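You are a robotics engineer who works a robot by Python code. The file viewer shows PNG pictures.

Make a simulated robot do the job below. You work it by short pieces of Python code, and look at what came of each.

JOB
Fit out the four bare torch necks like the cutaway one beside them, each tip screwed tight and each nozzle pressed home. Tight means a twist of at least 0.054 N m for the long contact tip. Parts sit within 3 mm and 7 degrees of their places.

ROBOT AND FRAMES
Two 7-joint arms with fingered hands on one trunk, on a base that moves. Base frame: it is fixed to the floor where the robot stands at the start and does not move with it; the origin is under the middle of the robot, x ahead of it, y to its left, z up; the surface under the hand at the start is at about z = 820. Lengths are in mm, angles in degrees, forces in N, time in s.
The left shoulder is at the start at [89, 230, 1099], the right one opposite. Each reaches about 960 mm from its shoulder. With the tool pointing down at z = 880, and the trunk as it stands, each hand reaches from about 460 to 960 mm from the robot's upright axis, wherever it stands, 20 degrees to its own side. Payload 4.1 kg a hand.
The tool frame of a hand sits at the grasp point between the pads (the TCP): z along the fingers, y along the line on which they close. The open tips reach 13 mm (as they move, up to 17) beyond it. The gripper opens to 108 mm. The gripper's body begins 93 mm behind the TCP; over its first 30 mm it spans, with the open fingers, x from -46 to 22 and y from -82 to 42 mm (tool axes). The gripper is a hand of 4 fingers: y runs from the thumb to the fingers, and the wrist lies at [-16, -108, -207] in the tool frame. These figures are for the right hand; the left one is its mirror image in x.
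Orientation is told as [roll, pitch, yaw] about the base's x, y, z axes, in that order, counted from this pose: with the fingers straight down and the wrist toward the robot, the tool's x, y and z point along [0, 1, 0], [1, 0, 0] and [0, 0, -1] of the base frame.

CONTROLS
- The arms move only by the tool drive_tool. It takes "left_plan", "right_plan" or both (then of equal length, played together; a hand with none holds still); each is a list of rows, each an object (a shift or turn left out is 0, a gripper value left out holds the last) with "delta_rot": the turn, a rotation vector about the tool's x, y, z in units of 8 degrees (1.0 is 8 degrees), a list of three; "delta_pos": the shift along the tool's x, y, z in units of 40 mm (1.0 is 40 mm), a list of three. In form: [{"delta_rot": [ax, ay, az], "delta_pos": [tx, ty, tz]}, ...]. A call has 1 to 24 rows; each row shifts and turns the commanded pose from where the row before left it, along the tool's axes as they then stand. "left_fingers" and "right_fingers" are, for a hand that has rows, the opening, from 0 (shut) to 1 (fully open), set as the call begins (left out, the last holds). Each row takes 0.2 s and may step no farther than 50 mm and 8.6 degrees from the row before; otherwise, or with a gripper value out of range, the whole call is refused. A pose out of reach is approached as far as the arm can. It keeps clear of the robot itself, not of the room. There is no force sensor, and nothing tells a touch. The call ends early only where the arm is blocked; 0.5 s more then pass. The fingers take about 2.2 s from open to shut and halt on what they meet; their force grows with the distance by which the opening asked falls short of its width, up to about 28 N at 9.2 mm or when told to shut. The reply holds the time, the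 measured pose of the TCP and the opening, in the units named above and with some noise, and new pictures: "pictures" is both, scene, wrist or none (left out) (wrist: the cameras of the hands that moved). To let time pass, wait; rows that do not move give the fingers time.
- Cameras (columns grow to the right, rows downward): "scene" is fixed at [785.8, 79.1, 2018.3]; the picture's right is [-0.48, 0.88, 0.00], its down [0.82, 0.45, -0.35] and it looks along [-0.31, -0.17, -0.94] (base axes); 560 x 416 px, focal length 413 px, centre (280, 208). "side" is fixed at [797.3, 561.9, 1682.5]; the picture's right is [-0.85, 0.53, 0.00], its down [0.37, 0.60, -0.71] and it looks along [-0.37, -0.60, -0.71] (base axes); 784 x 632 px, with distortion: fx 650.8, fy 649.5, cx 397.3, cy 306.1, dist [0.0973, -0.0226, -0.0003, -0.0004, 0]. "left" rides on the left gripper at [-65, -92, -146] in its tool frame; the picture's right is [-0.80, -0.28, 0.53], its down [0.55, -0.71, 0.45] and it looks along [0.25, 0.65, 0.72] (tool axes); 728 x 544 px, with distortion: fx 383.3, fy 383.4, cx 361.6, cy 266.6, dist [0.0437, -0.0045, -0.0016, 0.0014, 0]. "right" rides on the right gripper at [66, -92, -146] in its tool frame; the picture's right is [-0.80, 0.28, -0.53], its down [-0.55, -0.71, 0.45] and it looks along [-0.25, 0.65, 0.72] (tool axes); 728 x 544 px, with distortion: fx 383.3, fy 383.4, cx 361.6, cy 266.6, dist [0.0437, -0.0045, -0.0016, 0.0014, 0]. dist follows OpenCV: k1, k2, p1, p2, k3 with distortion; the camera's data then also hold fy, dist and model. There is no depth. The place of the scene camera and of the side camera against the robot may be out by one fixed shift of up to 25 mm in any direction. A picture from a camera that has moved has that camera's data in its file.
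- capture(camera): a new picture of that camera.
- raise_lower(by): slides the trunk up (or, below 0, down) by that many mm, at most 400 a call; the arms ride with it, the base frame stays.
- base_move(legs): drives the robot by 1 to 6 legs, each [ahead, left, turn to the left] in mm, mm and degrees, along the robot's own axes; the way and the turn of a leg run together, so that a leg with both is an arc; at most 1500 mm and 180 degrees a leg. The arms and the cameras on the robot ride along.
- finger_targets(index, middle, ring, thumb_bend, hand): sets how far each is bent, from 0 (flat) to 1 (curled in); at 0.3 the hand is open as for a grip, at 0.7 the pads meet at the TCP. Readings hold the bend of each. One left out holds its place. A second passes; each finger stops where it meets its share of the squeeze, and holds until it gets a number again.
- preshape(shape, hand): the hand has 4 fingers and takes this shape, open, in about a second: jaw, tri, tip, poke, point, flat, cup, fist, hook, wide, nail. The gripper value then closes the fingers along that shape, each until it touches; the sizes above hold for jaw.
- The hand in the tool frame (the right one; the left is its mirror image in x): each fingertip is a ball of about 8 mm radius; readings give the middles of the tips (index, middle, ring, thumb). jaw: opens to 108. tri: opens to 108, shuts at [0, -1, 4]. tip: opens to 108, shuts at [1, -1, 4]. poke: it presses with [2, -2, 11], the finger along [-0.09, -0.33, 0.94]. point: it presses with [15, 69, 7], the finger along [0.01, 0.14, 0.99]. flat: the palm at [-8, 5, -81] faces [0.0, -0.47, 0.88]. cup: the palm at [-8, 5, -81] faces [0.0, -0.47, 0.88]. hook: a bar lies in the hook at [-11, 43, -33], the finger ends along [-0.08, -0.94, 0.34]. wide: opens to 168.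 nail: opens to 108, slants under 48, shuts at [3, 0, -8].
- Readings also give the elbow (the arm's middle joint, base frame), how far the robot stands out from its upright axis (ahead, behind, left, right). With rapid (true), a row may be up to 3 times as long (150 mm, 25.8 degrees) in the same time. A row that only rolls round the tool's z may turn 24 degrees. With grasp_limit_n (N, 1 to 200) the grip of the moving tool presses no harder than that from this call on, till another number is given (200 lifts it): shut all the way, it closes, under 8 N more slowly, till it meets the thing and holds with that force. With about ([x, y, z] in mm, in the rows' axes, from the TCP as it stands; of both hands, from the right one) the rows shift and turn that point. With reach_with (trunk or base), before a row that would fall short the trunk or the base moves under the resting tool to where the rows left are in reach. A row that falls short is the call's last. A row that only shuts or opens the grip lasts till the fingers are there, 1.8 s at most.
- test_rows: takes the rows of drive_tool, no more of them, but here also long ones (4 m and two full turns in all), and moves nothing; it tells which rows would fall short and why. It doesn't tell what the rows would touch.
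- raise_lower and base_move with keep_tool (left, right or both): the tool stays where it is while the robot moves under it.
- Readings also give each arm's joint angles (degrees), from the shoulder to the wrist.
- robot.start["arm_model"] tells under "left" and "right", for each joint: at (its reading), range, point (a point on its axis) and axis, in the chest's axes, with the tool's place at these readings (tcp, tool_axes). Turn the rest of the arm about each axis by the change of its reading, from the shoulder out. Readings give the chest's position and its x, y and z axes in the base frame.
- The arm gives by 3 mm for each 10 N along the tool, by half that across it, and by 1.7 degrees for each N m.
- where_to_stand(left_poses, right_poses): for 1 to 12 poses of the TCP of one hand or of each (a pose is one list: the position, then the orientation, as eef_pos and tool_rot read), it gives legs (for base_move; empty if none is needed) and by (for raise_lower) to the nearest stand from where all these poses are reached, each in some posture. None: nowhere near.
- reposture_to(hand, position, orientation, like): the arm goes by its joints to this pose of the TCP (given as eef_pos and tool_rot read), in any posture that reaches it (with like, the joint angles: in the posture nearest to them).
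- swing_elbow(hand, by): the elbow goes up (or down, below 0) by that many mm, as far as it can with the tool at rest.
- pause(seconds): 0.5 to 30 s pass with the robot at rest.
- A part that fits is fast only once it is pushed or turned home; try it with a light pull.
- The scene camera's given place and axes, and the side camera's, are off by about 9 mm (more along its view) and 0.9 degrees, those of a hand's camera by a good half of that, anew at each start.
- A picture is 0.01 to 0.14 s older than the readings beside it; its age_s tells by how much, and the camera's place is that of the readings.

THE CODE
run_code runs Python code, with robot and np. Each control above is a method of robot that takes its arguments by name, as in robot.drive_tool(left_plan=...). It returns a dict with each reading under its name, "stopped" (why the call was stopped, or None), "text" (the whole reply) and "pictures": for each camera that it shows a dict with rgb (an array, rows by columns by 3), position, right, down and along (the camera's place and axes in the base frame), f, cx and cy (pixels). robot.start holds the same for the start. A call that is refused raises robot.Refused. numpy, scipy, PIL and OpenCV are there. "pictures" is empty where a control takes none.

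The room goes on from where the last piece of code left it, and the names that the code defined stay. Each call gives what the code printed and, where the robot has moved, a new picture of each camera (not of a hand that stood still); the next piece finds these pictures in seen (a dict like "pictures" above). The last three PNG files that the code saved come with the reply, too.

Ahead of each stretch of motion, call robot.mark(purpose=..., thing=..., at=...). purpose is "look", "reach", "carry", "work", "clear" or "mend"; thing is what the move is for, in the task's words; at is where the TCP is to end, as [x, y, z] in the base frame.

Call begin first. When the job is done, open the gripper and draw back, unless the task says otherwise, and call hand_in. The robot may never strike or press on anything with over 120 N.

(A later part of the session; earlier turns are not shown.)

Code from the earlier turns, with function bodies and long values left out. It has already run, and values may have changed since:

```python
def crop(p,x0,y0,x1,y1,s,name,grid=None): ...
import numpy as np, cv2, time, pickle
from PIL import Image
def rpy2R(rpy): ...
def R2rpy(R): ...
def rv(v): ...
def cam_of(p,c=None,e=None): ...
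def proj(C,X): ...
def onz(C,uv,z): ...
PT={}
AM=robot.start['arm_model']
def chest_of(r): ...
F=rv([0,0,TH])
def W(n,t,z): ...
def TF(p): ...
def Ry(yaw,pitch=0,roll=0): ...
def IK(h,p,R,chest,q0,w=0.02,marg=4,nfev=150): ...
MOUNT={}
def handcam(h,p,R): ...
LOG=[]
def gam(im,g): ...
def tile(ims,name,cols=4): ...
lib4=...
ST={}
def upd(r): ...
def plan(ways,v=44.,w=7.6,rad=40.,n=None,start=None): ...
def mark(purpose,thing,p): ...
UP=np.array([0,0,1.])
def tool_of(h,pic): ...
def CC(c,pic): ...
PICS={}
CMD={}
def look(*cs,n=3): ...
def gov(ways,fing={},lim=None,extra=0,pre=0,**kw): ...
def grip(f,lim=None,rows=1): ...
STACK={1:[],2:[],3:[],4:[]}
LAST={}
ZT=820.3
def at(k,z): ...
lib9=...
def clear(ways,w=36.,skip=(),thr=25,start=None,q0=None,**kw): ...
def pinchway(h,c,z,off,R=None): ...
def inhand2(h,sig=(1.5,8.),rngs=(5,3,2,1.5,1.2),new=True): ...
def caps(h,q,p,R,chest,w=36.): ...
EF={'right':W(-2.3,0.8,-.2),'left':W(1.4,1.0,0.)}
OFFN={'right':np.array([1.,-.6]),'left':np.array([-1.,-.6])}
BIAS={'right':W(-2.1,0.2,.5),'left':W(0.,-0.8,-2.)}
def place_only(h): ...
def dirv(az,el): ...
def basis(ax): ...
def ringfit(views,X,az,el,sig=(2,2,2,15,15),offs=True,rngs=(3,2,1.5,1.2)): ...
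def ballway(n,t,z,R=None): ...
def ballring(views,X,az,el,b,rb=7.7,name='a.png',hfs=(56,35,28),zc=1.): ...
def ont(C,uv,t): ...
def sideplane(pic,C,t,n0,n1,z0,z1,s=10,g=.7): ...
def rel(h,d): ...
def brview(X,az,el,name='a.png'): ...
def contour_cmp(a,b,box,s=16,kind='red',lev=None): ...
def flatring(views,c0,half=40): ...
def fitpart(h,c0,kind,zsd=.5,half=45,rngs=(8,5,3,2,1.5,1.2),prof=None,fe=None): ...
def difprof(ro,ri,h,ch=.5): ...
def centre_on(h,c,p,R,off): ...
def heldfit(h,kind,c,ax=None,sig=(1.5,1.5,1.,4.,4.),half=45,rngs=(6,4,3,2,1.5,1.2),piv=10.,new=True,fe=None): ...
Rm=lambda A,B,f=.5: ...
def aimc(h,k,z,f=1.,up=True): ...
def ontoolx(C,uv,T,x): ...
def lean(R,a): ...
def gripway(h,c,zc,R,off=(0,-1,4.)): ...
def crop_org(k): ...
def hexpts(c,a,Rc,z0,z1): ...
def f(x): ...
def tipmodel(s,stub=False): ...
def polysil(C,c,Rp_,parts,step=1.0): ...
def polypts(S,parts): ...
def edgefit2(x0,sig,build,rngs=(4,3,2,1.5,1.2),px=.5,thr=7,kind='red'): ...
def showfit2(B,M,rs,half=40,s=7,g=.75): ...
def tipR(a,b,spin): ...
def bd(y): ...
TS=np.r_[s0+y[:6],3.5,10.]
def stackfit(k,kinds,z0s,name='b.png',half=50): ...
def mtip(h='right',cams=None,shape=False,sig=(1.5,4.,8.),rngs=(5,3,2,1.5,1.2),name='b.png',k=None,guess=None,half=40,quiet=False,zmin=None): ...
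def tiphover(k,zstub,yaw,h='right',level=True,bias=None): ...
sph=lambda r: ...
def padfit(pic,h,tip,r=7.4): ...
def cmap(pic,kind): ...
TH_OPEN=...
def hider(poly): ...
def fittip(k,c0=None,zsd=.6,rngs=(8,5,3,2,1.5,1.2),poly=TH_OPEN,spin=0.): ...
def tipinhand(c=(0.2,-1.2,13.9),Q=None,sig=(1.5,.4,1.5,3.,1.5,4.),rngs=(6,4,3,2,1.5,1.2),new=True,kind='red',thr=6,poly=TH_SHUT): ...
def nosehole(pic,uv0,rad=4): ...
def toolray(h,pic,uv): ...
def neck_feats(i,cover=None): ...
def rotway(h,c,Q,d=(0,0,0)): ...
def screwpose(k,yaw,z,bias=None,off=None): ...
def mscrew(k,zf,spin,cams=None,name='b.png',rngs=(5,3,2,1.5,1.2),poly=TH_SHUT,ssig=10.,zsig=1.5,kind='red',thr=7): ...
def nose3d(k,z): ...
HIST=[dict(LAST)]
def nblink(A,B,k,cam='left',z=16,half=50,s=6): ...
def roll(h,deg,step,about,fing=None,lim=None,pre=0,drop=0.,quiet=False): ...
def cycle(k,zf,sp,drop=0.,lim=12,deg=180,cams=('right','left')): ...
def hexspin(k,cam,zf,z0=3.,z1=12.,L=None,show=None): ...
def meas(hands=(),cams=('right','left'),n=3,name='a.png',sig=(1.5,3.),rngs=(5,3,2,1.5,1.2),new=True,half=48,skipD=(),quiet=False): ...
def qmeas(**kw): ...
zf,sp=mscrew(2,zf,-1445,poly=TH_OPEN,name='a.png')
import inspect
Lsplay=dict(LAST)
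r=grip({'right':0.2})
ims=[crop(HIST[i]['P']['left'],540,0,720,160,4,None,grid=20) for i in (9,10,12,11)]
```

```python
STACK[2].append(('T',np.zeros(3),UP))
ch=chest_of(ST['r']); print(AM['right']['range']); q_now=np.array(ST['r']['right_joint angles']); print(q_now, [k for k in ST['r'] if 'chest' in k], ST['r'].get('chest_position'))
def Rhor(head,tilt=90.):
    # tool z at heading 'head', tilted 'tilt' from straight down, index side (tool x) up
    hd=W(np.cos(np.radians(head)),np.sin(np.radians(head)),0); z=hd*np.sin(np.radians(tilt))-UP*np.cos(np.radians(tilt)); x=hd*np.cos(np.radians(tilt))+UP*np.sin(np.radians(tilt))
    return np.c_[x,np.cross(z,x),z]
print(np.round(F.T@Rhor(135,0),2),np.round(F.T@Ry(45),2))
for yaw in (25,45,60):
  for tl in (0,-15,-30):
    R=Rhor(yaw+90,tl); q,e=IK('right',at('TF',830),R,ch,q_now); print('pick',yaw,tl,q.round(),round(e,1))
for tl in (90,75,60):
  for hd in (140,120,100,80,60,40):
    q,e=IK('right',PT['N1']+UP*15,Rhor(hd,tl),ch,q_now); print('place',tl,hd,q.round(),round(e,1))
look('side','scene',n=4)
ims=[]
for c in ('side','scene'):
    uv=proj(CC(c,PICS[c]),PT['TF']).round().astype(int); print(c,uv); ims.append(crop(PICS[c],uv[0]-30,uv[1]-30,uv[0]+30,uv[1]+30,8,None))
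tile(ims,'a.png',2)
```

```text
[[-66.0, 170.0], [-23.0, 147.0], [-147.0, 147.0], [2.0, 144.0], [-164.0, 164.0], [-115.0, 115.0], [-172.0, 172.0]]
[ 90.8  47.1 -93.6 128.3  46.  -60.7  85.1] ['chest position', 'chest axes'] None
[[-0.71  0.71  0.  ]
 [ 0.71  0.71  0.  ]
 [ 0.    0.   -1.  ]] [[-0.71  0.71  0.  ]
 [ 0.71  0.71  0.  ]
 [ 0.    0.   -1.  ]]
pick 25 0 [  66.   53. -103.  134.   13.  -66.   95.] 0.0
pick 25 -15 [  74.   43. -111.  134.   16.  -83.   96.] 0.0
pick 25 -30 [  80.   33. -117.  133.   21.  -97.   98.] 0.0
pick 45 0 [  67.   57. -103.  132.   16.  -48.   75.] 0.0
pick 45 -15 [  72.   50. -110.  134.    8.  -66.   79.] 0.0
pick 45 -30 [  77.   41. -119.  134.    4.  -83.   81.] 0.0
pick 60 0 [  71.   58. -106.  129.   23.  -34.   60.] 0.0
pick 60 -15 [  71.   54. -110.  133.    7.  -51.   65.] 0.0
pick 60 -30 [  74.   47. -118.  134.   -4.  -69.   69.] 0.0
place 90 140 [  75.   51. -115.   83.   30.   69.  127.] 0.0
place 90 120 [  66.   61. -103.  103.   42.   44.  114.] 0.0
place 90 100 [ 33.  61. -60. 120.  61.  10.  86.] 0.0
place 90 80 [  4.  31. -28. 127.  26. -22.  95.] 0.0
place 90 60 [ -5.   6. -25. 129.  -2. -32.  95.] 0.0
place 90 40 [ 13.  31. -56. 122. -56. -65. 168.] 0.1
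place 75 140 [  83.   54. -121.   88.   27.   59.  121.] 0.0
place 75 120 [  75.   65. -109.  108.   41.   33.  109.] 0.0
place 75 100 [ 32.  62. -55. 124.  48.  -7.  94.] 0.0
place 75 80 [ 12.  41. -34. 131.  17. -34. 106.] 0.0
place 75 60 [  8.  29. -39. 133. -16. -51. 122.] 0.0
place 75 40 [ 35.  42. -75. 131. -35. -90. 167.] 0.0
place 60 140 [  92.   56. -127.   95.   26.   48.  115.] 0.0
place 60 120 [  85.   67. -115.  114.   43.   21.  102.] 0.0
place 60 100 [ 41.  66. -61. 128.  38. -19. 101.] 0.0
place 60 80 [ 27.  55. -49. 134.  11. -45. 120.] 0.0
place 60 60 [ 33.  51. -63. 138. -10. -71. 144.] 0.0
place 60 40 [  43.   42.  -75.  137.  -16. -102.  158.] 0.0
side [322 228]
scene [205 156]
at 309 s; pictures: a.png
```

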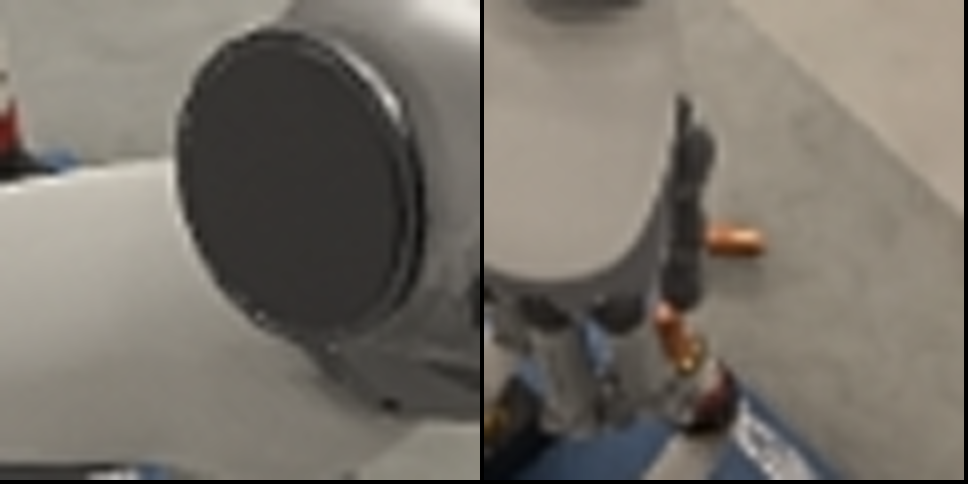

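```python
for yaw,tl in ((45,0),(35,0),(55,0),(45,-10)):
    R=Rhor(yaw+90,tl)
    ways={'right':[rel('right',(0,0,34)),(W(492,-255,1010),Ry(42)),(W(474,-312,930),R),(at('TF',868)+W(-3,0,0),R),(at('TF',826),R)]}
    print(yaw,tl); clear(ways,w=22,thr=20)
print(robot.test_rows(**plan({'right':ways['right'][:-1]},start=CMD))['text'])
for g in LOG:
    for h in ('right',):
        if g.get(h+'_shape')=='nail': print(g['time_s'],g[h+'_grip_width'],g[h+'_fingertips'],np.round(g[h+'_eef_pos'][2],1))
```

```text
45 0
9 rows; end q {'right': [66.0, 57.0, -101.0, 132.0, 17.0, -49.0, 74.0]} near: {('right', 'thumb2', 'N2'): (8, 0), ('right', 'idx2', 'N2'): (10, 0), ('right', 'mid2', 'N2'): (8, 1), ('right', 'ring1', 'N1'): (5, 7), ('right', 'palm', 'N1'): (8, 8), ('right', 'mid1', 'N1'): (20, 6), ('right', 'mid1', 'S1'): (18, 6), ('right', 'ring1', 'S1'): (4, 8), ('right', 'palm', 'S1'): (8, 8)}
35 0
9 rows; end q {'right': [77.0, 53.0, -116.0, 132.0, 8.0, -53.0, 98.0]} near: {('right', 'thumb2', 'N2'): (8, 0), ('right', 'idx2', 'N2'): (10, 0), ('right', 'mid2', 'N2'): (8, 1), ('right', 'mid1', 'N1'): (13, 6), ('right', 'mid2', 'N1'): (16, 6), ('right', 'ring1', 'N1'): (10, 7), ('right', 'palm', 'N1'): (8, 8), ('right', 'mid1', 'S1'): (11, 6), ('right', 'mid2', 'S1'): (13, 6), ('right', 'ring1', 'S1'): (9, 8), ('right', 'palm', 'S1'): (9, 8)}
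55 0
9 rows; end q {'right': [67.0, 58.0, -102.0, 130.0, 22.0, -41.0, 63.0]} near: {('right', 'thumb2', 'N2'): (8, 0), ('right', 'idx2', 'N2'): (10, 0), ('right', 'mid2', 'N2'): (8, 1), ('right', 'ring1', 'N1'): (4, 7), ('right', 'palm', 'N1'): (8, 8), ('right', 'ring1', 'S1'): (3, 8), ('right', 'ring2', 'S1'): (19, 6), ('right', 'palm', 'S1'): (8, 8)}
45 -10
9 rows; end q {'right': [85.0, 49.0, -125.0, 132.0, 4.0, -55.0, 95.0]} near: {('right', 'thumb2', 'N2'): (8, 0), ('right', 'idx2', 'N2'): (10, 0), ('right', 'mid2', 'N2'): (8, 1), ('right', 'ring1', 'N1'): (14, 7), ('right', 'ring1', 'S1'): (12, 8)}
every row is in reach
right fingertips at the last pose, as now bent (base frame): [[383.0, -424.0, 862.0], [391.0, -441.0, 866.0], [371.0, -459.0, 932.0], [355.0, -451.0, 866.0]]
54.8 102.2 [[0.9, 58.2, 4.6], [-10.0, -4.1, -48.5], [-27.5, -7.7, -59.8], [-6.3, -60.2, 2.2]] 851.1
55.6 103.4 [[1.2, 61.1, 3.0], [-9.9, -4.5, -49.3], [-27.5, -7.7, -59.8], [-7.4, -61.4, 1.8]] 851.0
58.0 33.2 [[0.8, 22.1, -7.9], [-10.4, -3.7, -51.1], [-27.5, -7.7, -59.8], [-1.2, -25.0, -9.1]] 851.0
59.2 33.4 [[1.2, 23.8, -8.3], [-10.4, -3.7, -51.1], [-27.5, -7.7, -59.8], [-0.1, -25.2, -8.2]] 821.3
61.1 17.8 [[3.3, 16.4, -8.1], [-8.8, -3.5, -60.0], [-27.1, -6.8, -68.2], [1.4, -15.9, -9.7]] 821.7
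62.2 17.1 [[3.9, 15.1, -8.4], [-9.0, -2.4, -61.1], [-27.7, -5.3, -68.5], [1.4, -15.9, -9.7]] 831.1
63.2 17.1 [[3.9, 15.1, -8.4], [-9.0, -2.4, -61.1], [-27.7, -5.3, -68.5], [1.4, -15.9, -9.7]] 831.1
68.4 16.0 [[2.0, 15.4, -7.2], [-9.0, -2.4, -61.1], [-27.7, -5.3, -68.5], [0.9, -15.8, -10.0]] 987.6
70.1 15.2 [[2.8, 15.0, -7.5], [-9.0, -2.4, -61.1], [-27.7, -5.3, -68.5], [1.7, -15.7, -9.5]] 968.6
72.4 14.5 [[2.5, 15.4, -7.0], [-9.0, -2.4, -61.1], [-27.7, -5.3, -68.5], [1.7, -15.7, -9.5]] 949.5
73.1 15.0 [[2.6, 14.8, -6.8], [-9.0, -2.4, -61.1], [-27.7, -5.3, -68.5], [1.7, -15.7, -9.5]] 948.3
74.7 33.1 [[1.4, 24.2, -8.2], [-9.4, -4.2, -51.2], [-27.0, -8.3, -59.9], [0.5, -23.5, -9.1]] 948.1
79.1 32.9 [[1.4, 24.2, -8.2], [-9.4, -4.2, -51.2], [-27.0, -8.3, -59.9], [0.5, -23.5, -9.1]] 846.1
80.1 32.9 [[1.4, 24.2, -8.2], [-9.4, -4.2, -51.2], [-27.0, -8.3, -59.9], [0.5, -23.5, -9.1]] 822.2
81.2 32.9 [[1.4, 24.2, -8.2], [-9.4, -4.2, -51.2], [-27.0, -8.3, -59.9], [0.5, -23.5, -9.1]] 821.0
83.6 19.2 [[2.1, 17.6, -7.1], [-9.4, -3.0, -62.4], [-27.0, -6.5, -69.0], [0.8, -15.6, -9.2]] 820.5
84.5 19.0 [[2.1, 17.6, -7.1], [-9.4, -3.0, -62.4], [-27.0, -6.5, -69.0], [0.8, -15.6, -9.2]] 830.8
88.6 18.9 [[2.1, 17.6, -7.1], [-9.4, -3.0, -62.4], [-27.0, -6.5, -69.0], [0.8, -15.6, -9.2]] 984.8
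106.2 18.9 [[2.1, 17.6, -7.1], [-9.4, -3.0, -62.4], [-27.0, -6.5, -69.0], [0.8, -15.6, -9.2]] 963.8
110.2 18.6 [[3.2, 16.0, -8.8], [-9.4, -3.0, -62.4], [-27.0, -6.5, -69.0], [0.8, -15.6, -9.2]] 947.3
112.4 32.8 [[0.5, 24.6, -7.8], [-9.4, -4.0, -50.6], [-27.3, -8.2, -61.5], [-0.4, -24.5, -9.0]] 945.6
121.4 32.8 [[0.5, 24.6, -7.8], [-9.4, -4.0, -50.6], [-27.7, -8.3, -60.4], [-0.4, -24.5, -9.0]] 945.8
123.2 32.8 [[0.5, 24.6, -7.8], [-9.4, -4.0, -50.6], [-27.7, -8.3, -60.4], [-0.4, -24.5, -9.0]] 945.7
125.0 32.8 [[0.5, 24.6, -7.8], [-9.4, -4.0, -50.6], [-27.7, -8.3, -60.4], [-0.4, -24.5, -9.0]] 945.7
125.8 32.8 [[0.5, 24.6, -7.8], [-9.4, -4.0, -50.6], [-27.7, -8.3, -60.4], [-0.4, -24.5, -9.0]] 945.7
126.5 32.8 [[0.5, 24.6, -7.8], [-9.4, -4.0, -50.6], [-27.7, -8.3, -60.4], [-0.4, -24.5, -9.0]] 945.7
128.0 32.8 [[0.5, 24.6, -7.8], [-9.4, -4.0, -50.6], [-27.7, -8.3, -60.4], [-0.4, -24.5, -9.0]] 945.6
129.4 32.8 [[0.5, 24.6, -7.8], [-9.4, -4.0, -50.6], [-27.7, -8.3, -60.4], [-0.4, -24.5, -9.0]] 945.7
130.8 32.8 [[0.5, 24.6, -7.8], [-9.4, -4.0, -50.6], [-27.7, -8.3, -60.4], [-0.4, -24.5, -9.0]] 945.6
131.6 32.8 [[0.5, 24.6, -7.8], [-9.4, -4.0, -50.6], [-27.7, -8.3, -60.4], [-0.4, -24.5, -9.0]] 945.7
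133.4 32.8 [[0.5, 24.6, -7.8], [-9.4, -4.0, -50.6], [-27.7, -8.3, -60.4], [-0.4, -24.5, -9.0]] 945.8
134.6 32.8 [[0.5, 24.6, -7.8], [-9.4, -4.0, -50.6], [-27.7, -8.3, -60.4], [-0.4, -24.5, -9.0]] 945.6
135.6 32.8 [[0.5, 24.6, -7.8], [-9.4, -4.0, -50.6], [-27.7, -8.3, -60.4], [-0.4, -24.5, -9.0]] 945.8
137.0 32.8 [[0.5, 24.6, -7.8], [-9.4, -4.0, -50.6], [-27.7, -8.3, -60.4], [-0.4, -24.5, -9.0]] 945.6
138.6 32.8 [[0.5, 24.6, -7.8], [-9.4, -4.0, -50.6], [-27.7, -8.3, -60.4], [-0.4, -24.5, -9.0]] 945.6
140.1 32.8 [[0.5, 24.6, -7.8], [-9.4, -4.0, -50.6], [-27.7, -8.3, -60.4], [-0.4, -24.5, -9.0]] 945.6
141.0 32.8 [[0.5, 24.6, -7.8], [-9.4, -4.0, -50.6], [-27.7, -8.3, -60.4], [-0.4, -24.5, -9.0]] 945.6
142.7 32.8 [[0.5, 24.6, -7.8], [-9.4, -4.0, -50.6], [-27.7, -8.3, -60.4], [-0.4, -24.5, -9.0]] 945.7
143.6 32.8 [[0.5, 24.6, -7.8], [-9.4, -4.0, -50.6], [-27.7, -8.3, -60.4], [-0.4, -24.5, -9.0]] 945.6
145.5 32.8 [[0.5, 24.6, -7.8], [-9.4, -4.0, -50.6], [-27.7, -8.3, -60.4], [-0.4, -24.5, -9.0]] 945.7
147.2 32.8 [[0.5, 24.6, -7.8], [-9.4, -4.0, -50.6], [-27.7, -8.3, -60.4], [-0.4, -24.5, -9.0]] 945.7
151.5 32.8 [[0.5, 24.6, -7.8], [-9.4, -4.0, -50.6], [-27.7, -8.3, -60.4], [-0.4, -24.5, -9.0]] 995.8
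153.0 32.8 [[0.5, 24.6, -7.8], [-9.4, -4.0, -50.6], [-27.7, -8.3, -60.4], [-0.4, -24.5, -9.0]] 995.9
153.9 32.8 [[0.5, 24.6, -7.8], [-9.4, -4.0, -50.6], [-27.7, -8.3, -60.4], [-0.4, -24.5, -9.0]] 996.0
155.1 32.8 [[0.5, 24.6, -7.8], [-9.4, -4.0, -50.6], [-27.7, -8.3, -60.4], [-0.4, -24.5, -9.0]] 995.9
155.7 32.8 [[0.5, 24.6, -7.8], [-9.4, -4.0, -50.6], [-27.7, -8.3, -60.4], [-0.4, -24.5, -9.0]] 995.9
157.3 32.8 [[0.5, 24.6, -7.8], [-9.4, -4.0, -50.6], [-27.7, -8.3, -60.4], [-0.4, -24.5, -9.0]] 995.9
158.5 32.8 [[0.5, 24.6, -7.8], [-9.4, -4.0, -50.6], [-27.7, -8.3, -60.4], [-0.4, -24.5, -9.0]] 996.0
159.4 32.8 [[0.5, 24.6, -7.8], [-9.4, -4.0, -50.6], [-27.7, -8.3, -60.4], [-0.4, -24.5, -9.0]] 995.9
at 309 s; pictures: scene, side
```

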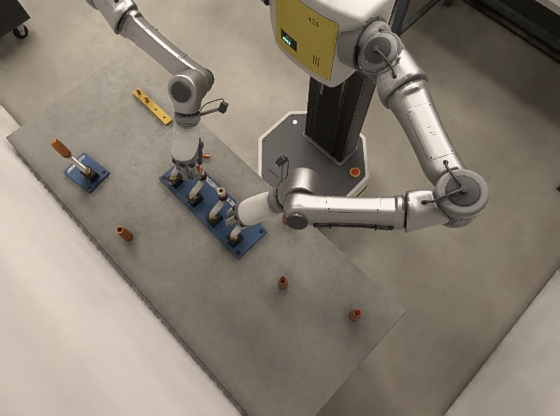

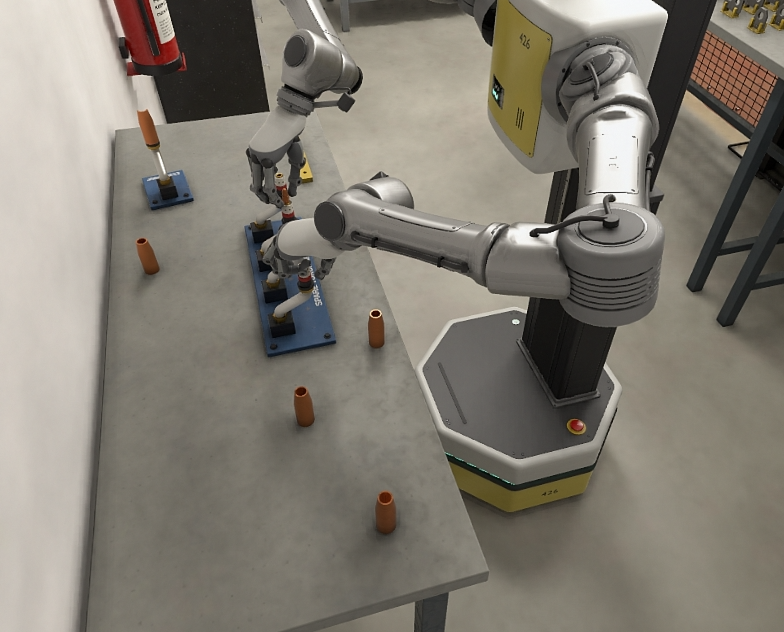

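```python
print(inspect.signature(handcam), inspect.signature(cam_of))
def camfor(h,p,R):
    q=dict(PICS[h]); q['position']=p+R@MOUNT[h][0]; q['right'],q['down'],q['along']=(R@MOUNT[h][1]).T
    return CC(h,q)
print(TF(CMD['left'][0]),R2rpy(F.T@CMD['left'][1]))
for pos,rp in (((556,-42,965),(-14,-8,-19)),((556,-42,1012),(-14,-8,-30)),((545,-60,1012),(-14,-8,-30)),((530,-70,1012),(-10,-5,-35)),((556,135,1012),(-14,-8,-30)),((590,140,1000),(-14,-8,-40)),((600,148,960),(-14,-8,-40))):
    R=F@rpy2R(rp); C=camfor('left',W(*pos),R); q,e=IK('left',W(*pos),R,ch,ST['r']['left_joint angles'])
    print(pos,rp,[proj(C,PT['N%d'%i]+UP*15).round() for i in (1,2,3,4)],TF(C['t']).round(),q.round(),round(e,1))
```

```text
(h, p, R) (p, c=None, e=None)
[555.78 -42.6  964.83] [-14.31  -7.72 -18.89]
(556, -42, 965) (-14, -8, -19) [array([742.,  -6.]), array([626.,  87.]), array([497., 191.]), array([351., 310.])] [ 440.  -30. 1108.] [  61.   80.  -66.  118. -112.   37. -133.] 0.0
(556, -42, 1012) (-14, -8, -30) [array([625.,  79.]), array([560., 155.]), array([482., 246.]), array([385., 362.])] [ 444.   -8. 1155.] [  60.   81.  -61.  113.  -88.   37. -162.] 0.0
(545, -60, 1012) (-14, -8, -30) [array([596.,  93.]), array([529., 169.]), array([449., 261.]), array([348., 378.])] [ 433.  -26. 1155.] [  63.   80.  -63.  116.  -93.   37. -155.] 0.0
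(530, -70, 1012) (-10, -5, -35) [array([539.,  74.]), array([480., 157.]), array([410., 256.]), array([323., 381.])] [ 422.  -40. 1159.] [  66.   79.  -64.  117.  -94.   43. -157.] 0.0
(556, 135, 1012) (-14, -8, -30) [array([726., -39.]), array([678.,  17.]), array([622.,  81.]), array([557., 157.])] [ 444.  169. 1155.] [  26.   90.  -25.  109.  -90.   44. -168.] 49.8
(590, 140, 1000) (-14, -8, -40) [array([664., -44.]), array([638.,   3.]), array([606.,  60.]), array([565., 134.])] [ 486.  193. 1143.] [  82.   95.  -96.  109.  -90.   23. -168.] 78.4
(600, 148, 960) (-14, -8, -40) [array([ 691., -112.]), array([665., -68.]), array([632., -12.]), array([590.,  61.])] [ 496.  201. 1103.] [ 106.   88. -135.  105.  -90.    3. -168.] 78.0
at 309 s; pictures: none, as the robot has not moved
```

```python
RF_=Rhor(135,-6)
ways={'right':[rel('right',(0,0,34)),(W(492,-255,1010),Ry(42)),(W(470,-312,930),RF_),(at('TF',852)+W(-3,2,0),RF_)],
      'left':[(W(555,-46,1000),F@rpy2R([-14,-8,-21])),(W(553,-46,1012),F@rpy2R([-14,-8,-27]))]}
clear(ways,w=30,thr=15)
t=robot.test_rows(**plan(ways,start=CMD,v=36)); print(t['text'][:200])
if 'every row is in reach' in t['text']:
    mark('mend','fallen contact tip',ways['right'][-1][0])
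    upd(robot.preshape(shape='nail',hand='right'))
    r=gov(ways,fing={'right':0.21},v=36,extra=1)
    print(r['right_fingertips'],r['right_joint angles'])
```

```text
8 rows; end q {'right': [82.0, 54.0, -117.0, 135.0, 10.0, -52.0, 88.0], 'left': [64.0, 83.0, -65.0, 115.0, -93.0, 36.0, -154.0]} near: {('left', 'thumb2', 'N4'): (7, 0), ('left', 'idx2', 'N4'): (7, 0), ('left', 'mid2', 'N4'): (6, 0), ('right', 'thumb2', 'N2'): (12, 0), ('right', 'idx2', 'N2'): (12, 1), ('right', 'mid2', 'N2'): (7, 1), ('right', 'ring1', 'N1'): (12, 7), ('right', 'ring1', 'S1'): (14, 7)}
every row is in reach
left fingertips at the last pose, as now bent (base frame): [[530.0, -226.0, 1011.0], [542.0, -213.0, 1008.0], [535.0, -161.0, 1060.0], [501.0, -182.0, 1003.0]]
right fingertips 
right at [ 480.43 -318.18  852.29] [-5.9  -0.18 44.74] err [-1.99 -0.81  0.29] w 22.3 t 312.2
left at [ 553.25  -45.63 1010.47] [-13.91  -8.1  -27.35] err [ 0.25  0.37 -1.53] w 35.7 t 312.2
[[2.1, 19.2, -7.4], [-9.1, -4.4, -51.3], [-26.6, -8.0, -60.1], [0.1, -20.3, -9.3]] [74.7, 54.9, -109.1, 135.9, 13.2, -55.6, 80.9]
at 312 s; pictures: scene, right, left, side
```

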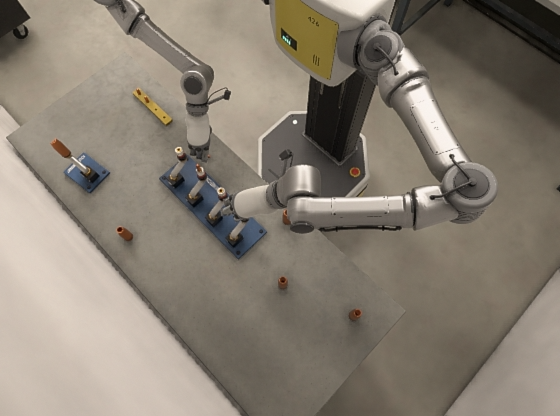

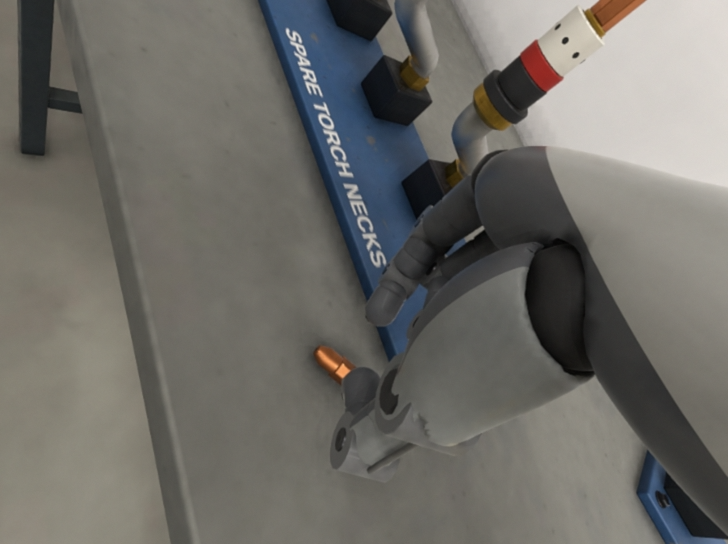

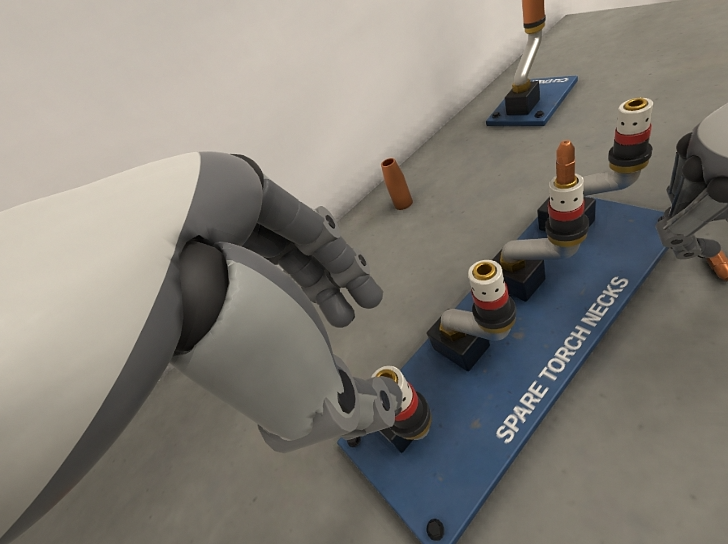

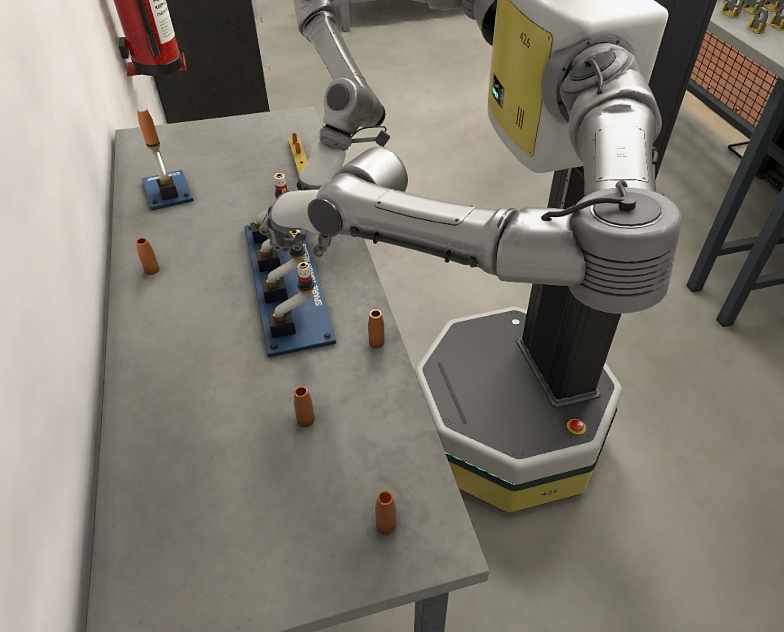

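```python
look('right','left',n=3)
def lying(c,az):
    a=W(np.cos(np.radians(az)),np.sin(np.radians(az)),0); x=np.cross(UP,a); return c,np.c_[x,np.cross(a,x),a]
pic=PICS['right']; C=CC('right',pic)
n0=onz(C,np.array([318.,349.]),ZT+5.05); n1=onz(C,np.array([340.,369.]),ZT+5.05); print(TF(n0),TF(n1))
az0=np.degrees(np.arctan2(*TF(n0-n1)[1::-1])); c0=n0-(n0-n1)/np.linalg.norm(n0-n1)*TS[5]; print(az0,TF(c0))
TH_N=np.array([[340,385],[350,368],[366,364],[380,375],[380,420],[338,420]])
def bd(y):
    c,Q=lying(c0+y[:3],az0+y[3]); return [(pic,C,c,Q,tipmodel(TS,True),{'kind':'red','thr':7,'hide':hider(TH_N),'zmin':3})]
y,sd,M,rs=edgefit2(np.zeros(4),[3,3,.3,8],bd,rngs=(6,4,3,2,1.5,1.2))
cF,QF=lying(c0+y[:3],az0+y[3]); p,R=tool_of('right',pic)
print(TF(cF),az0+y[3],sd,'hex mid in tool',R.T@(cF+QF[:,2]*9-p),'axis in tool',R.T@QF[:,2],'tool-cmd',TF(p-CMD['right'][0]))
ims=showfit2(bd(y),M,rs,half=40,s=7)
B=[(PICS['left'],CC('left',PICS['left']),cF,QF,tipmodel(TS,True),{})]
ims+=showfit2(B,[],[],half=40,s=7)
tile(ims,'a.png',2)
```

```text
[ 475.67 -309.23  825.35] [ 484.59 -321.78  825.35]
125.41090243819605 [ 491.66 -331.73  825.35]
[ 493.15 -330.71  825.4 ] 130.44682964395906 [0.29 0.16 0.3  0.63] hex mid in tool [-6.07  0.81 27.67] axis in tool [ 0.99  0.07 -0.1 ] tool-cmd [-1.99 -0.81  0.29]
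at 312 s; pictures: a.png
```

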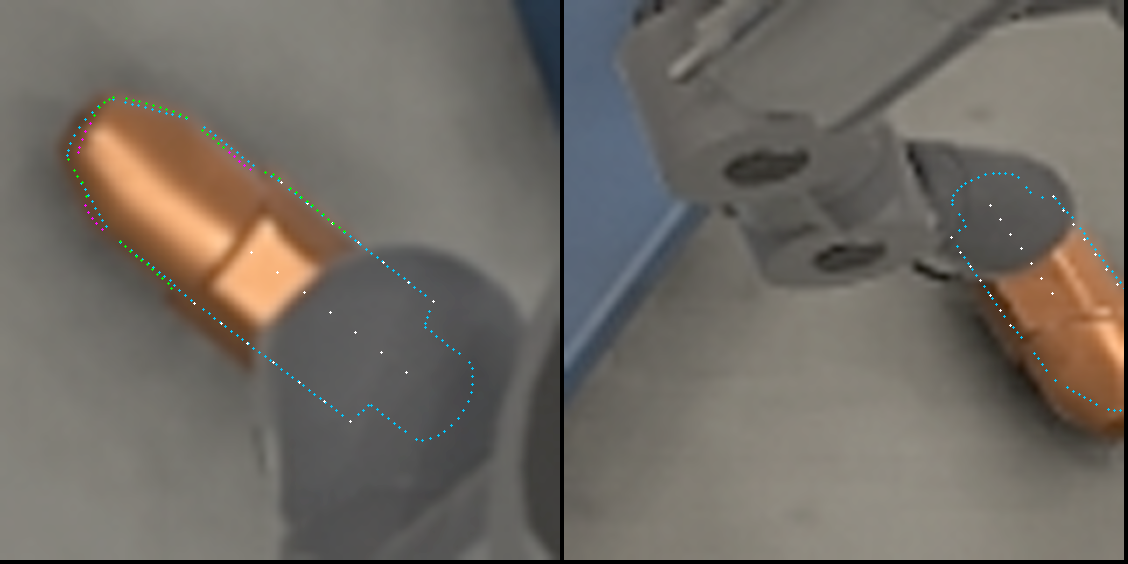

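```python
meas([],new=False)
Cl_=LAST['Cs']['left']
def pose_(y):
    c,Q=lying(cF+y[:3],130+y[3]); return c,Q@rv([0,0,30+y[4]])
def bd(y,kind='cur',thr=4):
    c,Q=pose_(y); return [(pic,C,c,Q,tipmodel(TS,True),{'kind':kind,'thr':thr,'hide':hider(TH_N),'zmin':3}),(PICS['left'],Cl_,c+y[5:8],Q,tipmodel(TS,True),{'kind':kind,'thr':thr,'zmin':8})]
y,sd,M,rs=edgefit2(np.r_[0,0,.5,0,0,0,0,0],[3,3,.7,8,5,1.5,1.5,1],bd,rngs=(6,4,3,2,1.5,1.2))
c2,Q2=pose_(y)
print(TF(c2),130+y[3],y,sd,'hex mid in tool',R.T@(c2+Q2[:,2]*9-p),'axis in tool',R.T@Q2[:,2])
tile(showfit2(bd(y),M,rs,half=40,s=7),'a.png',2)
```

```text
right cam fix [-3.54 -1.59  0.26] [-0.    0.01  0.01] sd [0.32 0.42 0.42] true-cmd [-5.57 -2.38  0.52] pts 56
left cam fix [ 0.68 -1.19 -0.28] [-0.15 -0.02 -0.09] sd [0.3  0.12 0.22] true-cmd [ 0.94 -1.37 -1.69] pts 370
[ 491.68 -331.18  825.6 ] 127.42158822568828 [-1.55 -0.04  0.2  -2.58  2.77  0.38  0.89 -0.38] [0.41 0.12 0.57 0.49 3.9  0.73 0.95 0.89] hex mid in tool [-5.44 -0.1  27.4 ] axis in tool [ 0.99  0.13 -0.1 ]
at 312 s; pictures: a.png
```

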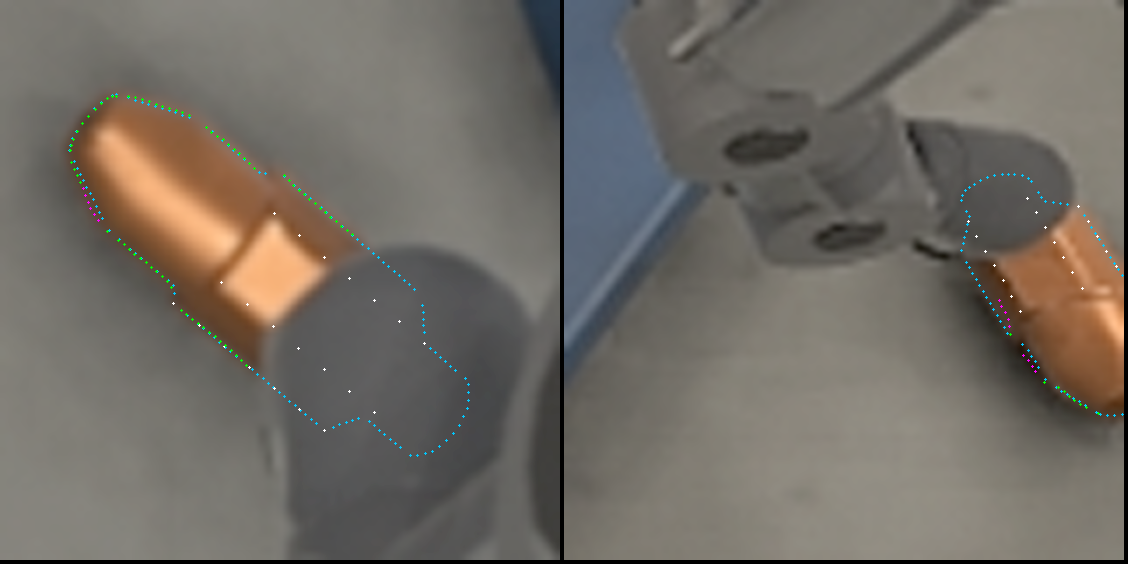

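```python
RF_=Rhor(127.4,-5); g_=c2+Q2[:,2]*10.5
e=W(-2.0,-0.6,0)
pg=g_-RF_@np.array([2.,-0.3,-5.])-e; pg[2]=820.2
ways={'right':[(pg+UP*14-RF_[:,2]*0,RF_),(pg,RF_)]}
clear(ways,w=22,thr=15)
r=gov(ways,v=8,w=3,rad=6,extra=1)
look('right',n=3); pic=PICS['right']; C=CC('right',pic); p,R=tool_of('right',pic)
print('grip pt in tool',R.T@(g_-p),R.T@Q2[:,2])
tile(showfit2([(pic,C,c2,Q2,tipmodel(TS,True),{})],[],[],half=55,s=7),'a.png',1)
```

```text
2 rows; end q {'right': [70.0, 53.0, -108.0, 132.0, 11.0, -59.0, 86.0]} near: {('right', 'palm', 'N1'): (10, 1), ('right', 'ring1', 'N1'): (8, 0), ('right', 'ring1', 'S1'): (9, 1), ('right', 'palm', 'S1'): (9, 1)}
right at [ 486.28 -321.54  821.74] [-4.78 -0.1  36.89] err [-2.73  2.45  1.54] w 23.0 t 313.8
grip pt in tool [-0.77 -1.56 -3.81] [ 1.   -0.01 -0.08]
at 314 s; pictures: scene, right, side, a.png
```

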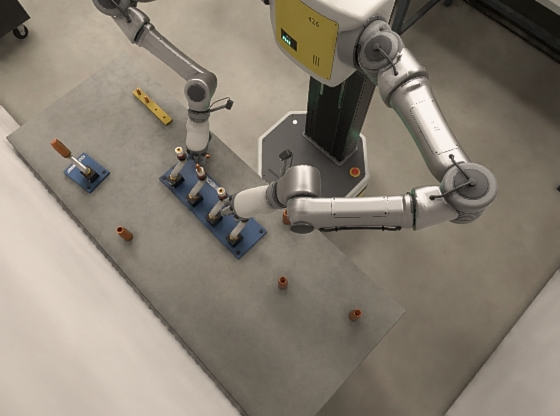

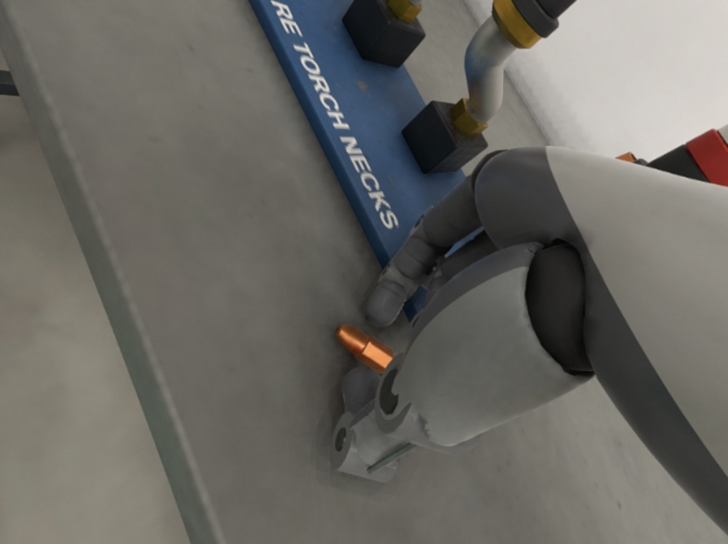

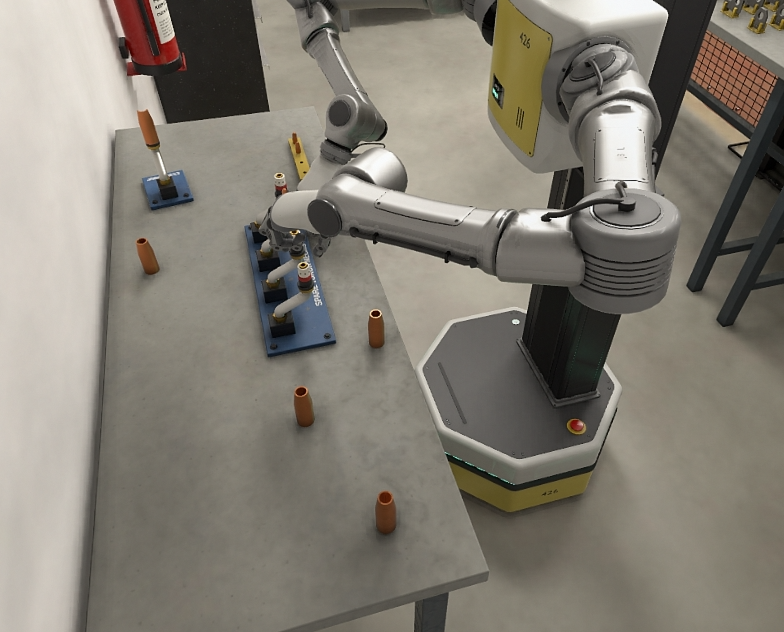

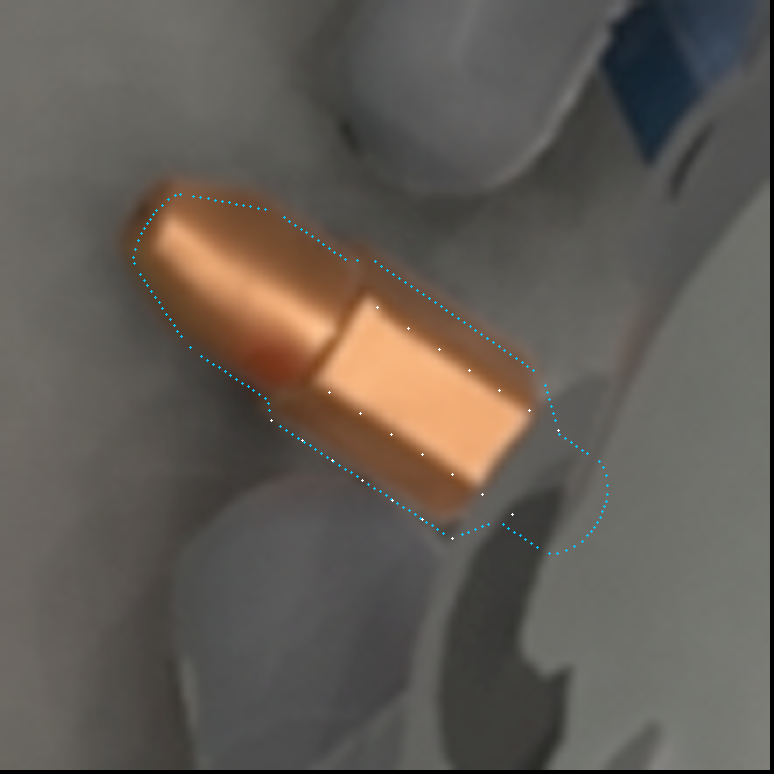

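```python
r=grip({'right':0},lim=5)
r=gov({'right':[rel('right',(-1.5,1.5,24))]},v=8,extra=0)
print(r['right_fingertips'])
look('right',n=3); pic=PICS['right']; C=CC('right',pic); p,R=tool_of('right',pic)
Image.fromarray(gam(crop(pic,300,280,440,420,6,None),.75).astype(np.uint8)).save('a.png')
```

```text
right w 9.8 tips [[3.3, 13.2, -8.5], [-9.1, -4.4, -51.3], [-26.6, -8.0, -60.1], [0.9, -13.6, -8.7]] circum (array([ 3.85, -0.36]), np.float64(13.568087490100254)) err [-2.    1.69  0.99] t 314.5 None
right at [ 485.48 -321.36  843.49] [-4.82 -0.02 36.9 ] err [-2.03  1.14 -0.71] w 3.6 t 316.1
[[2.9, 9.8, -6.7], [-9.3, -2.9, -60.9], [-26.9, -5.3, -69.1], [1.1, -9.7, -7.2]]
at 316 s; pictures: scene, right, side, a.png
```

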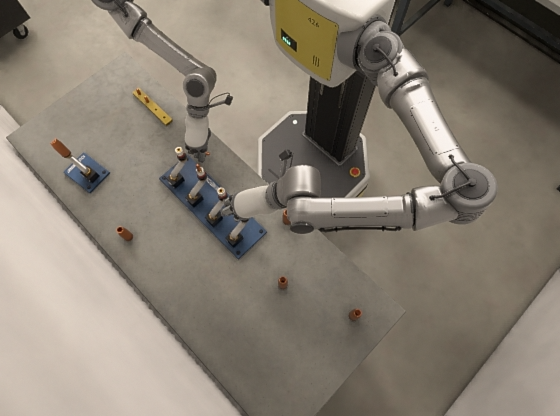

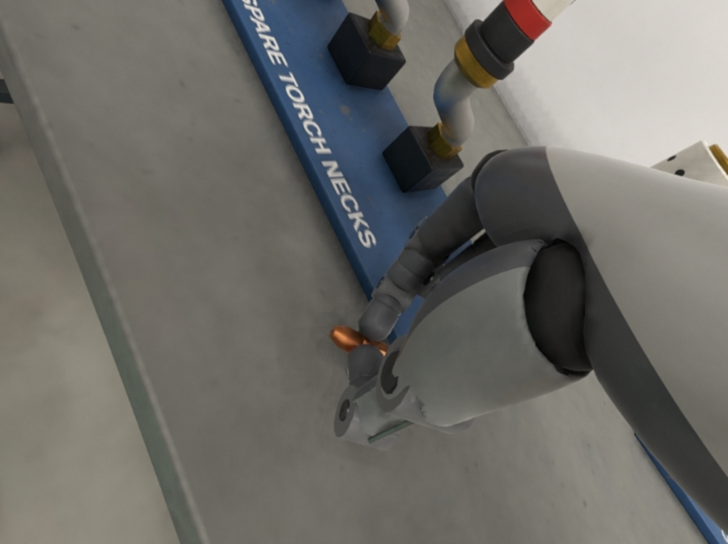

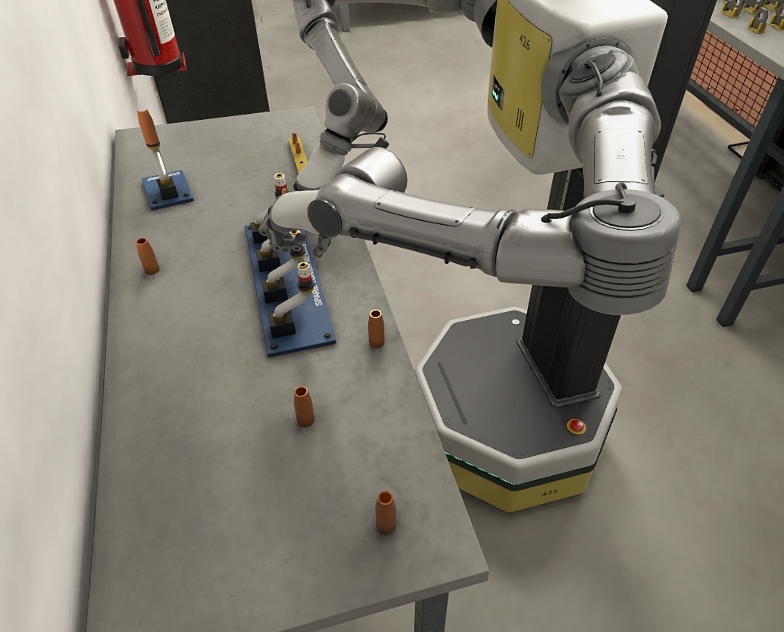

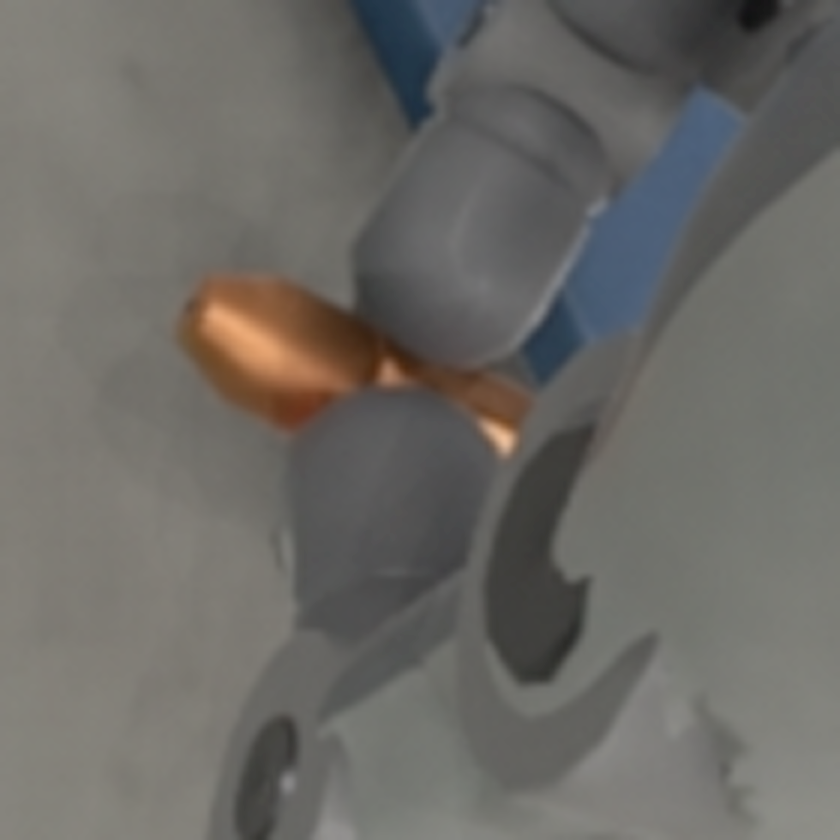

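```python
meas([],cams=('left',))
Cl_=LAST['Cs']['left']; picL=LAST['P']['left']
TH_N2=np.array([[347,355],[358,343],[372,343],[384,355],[384,420],[338,420]]); IX_N=np.array([[357,322],[360,334],[374,343],[388,337],[400,315],[380,292]]); PALM=np.array([[378,380],[384,352],[400,336],[450,336],[450,420],[378,420]])
def hide2(*polys):
    hs=[hider(q) for q in polys]; return lambda C,X:np.any([h_(C,X) for h_ in hs],0)
Q0=R@np.c_[[0,1,0],[0,0,1],[1,0,0]].astype(float)@rv([0,0,30]); c0=p+R@np.array([-10.,-0.5,-1.])
def pose_(y):
    Q=R@rv([0,y[3],y[4]])@R.T@Q0@rv([0,0,y[5]]); return c0+R@y[:3]+12*(Q0[:,2]-Q[:,2]),Q
def bd(y):
    c,Q=pose_(y); return [(pic,C,c,Q,tipmodel(TS,True),{'kind':'cur','thr':4,'hide':hide2(TH_N2,IX_N,PALM)}),(picL,Cl_,c+y[6:9],Q,tipmodel(TS,True),{'kind':'cur','thr':4})]
y,sd,M,rs=edgefit2(np.zeros(9),[3,1,3,10,10,10,1.,1.,1.],bd,rngs=(8,6,4,3,2,1.5,1.2))
c3,Q3=pose_(y)
print(y,sd,'foot in tool',R.T@(c3-p),'hex12 in tool',R.T@(c3+Q3[:,2]*12-p),'axis in tool',R.T@Q3[:,2])
tile(showfit2(bd(y),M,rs,half=40,s=7),'a.png',2)
```

```text
left cam fix [ 0.98 -1.35 -0.57] [-0.16  0.01 -0.08] sd [0.31 0.12 0.23] true-cmd [ 1.44 -1.37 -2.53] pts 358
[ 0.4   0.39 -0.92 -1.66 -3.1   7.34 -0.95  0.75 -0.68] [0.28 0.5  0.8  0.85 0.38 5.13 0.65 0.78 0.79] foot in tool [-9.58  0.54 -2.27] hex12 in tool [ 2.4  -0.11 -1.92] axis in tool [ 1.   -0.05  0.03]
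at 316 s; pictures: a.png
```

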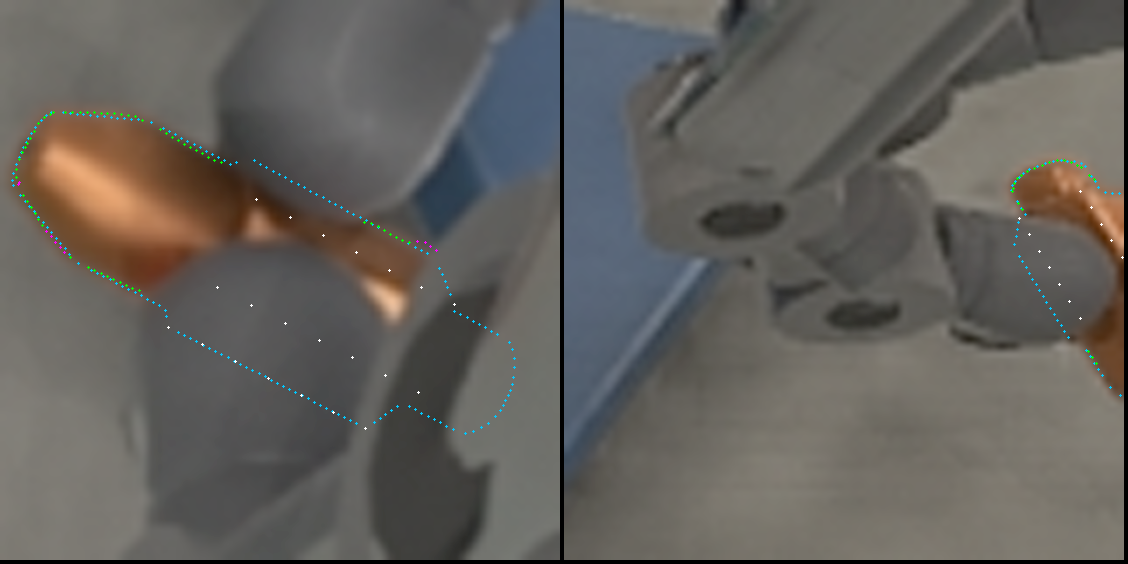

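```python
pic0=pic
r=upd(robot.pause(seconds=1.5)); print(r['right_grip_width'],r['right_fingertips'],r['right_bend'],r['time_s'])
look('right',n=3); pic=PICS['right']; C=CC('right',pic); p,R=tool_of('right',pic)
a_,b_=[gam(crop(q,320,305,400,385,7,None),.75) for q in (pic0,pic)]
tile([a_,b_,np.clip(128+3*(b_.astype(float)-a_.astype(float)),0,255).astype(np.uint8)],'a.png',3)
```

```text
3.6 [[2.9, 9.8, -6.7], [-8.6, -2.5, -62.0], [-26.9, -5.3, -69.1], [1.1, -9.7, -7.2]] [0.73, 1.0, 1.0, 0.28] 317.6
at 318 s; pictures: scene, side, a.png
```

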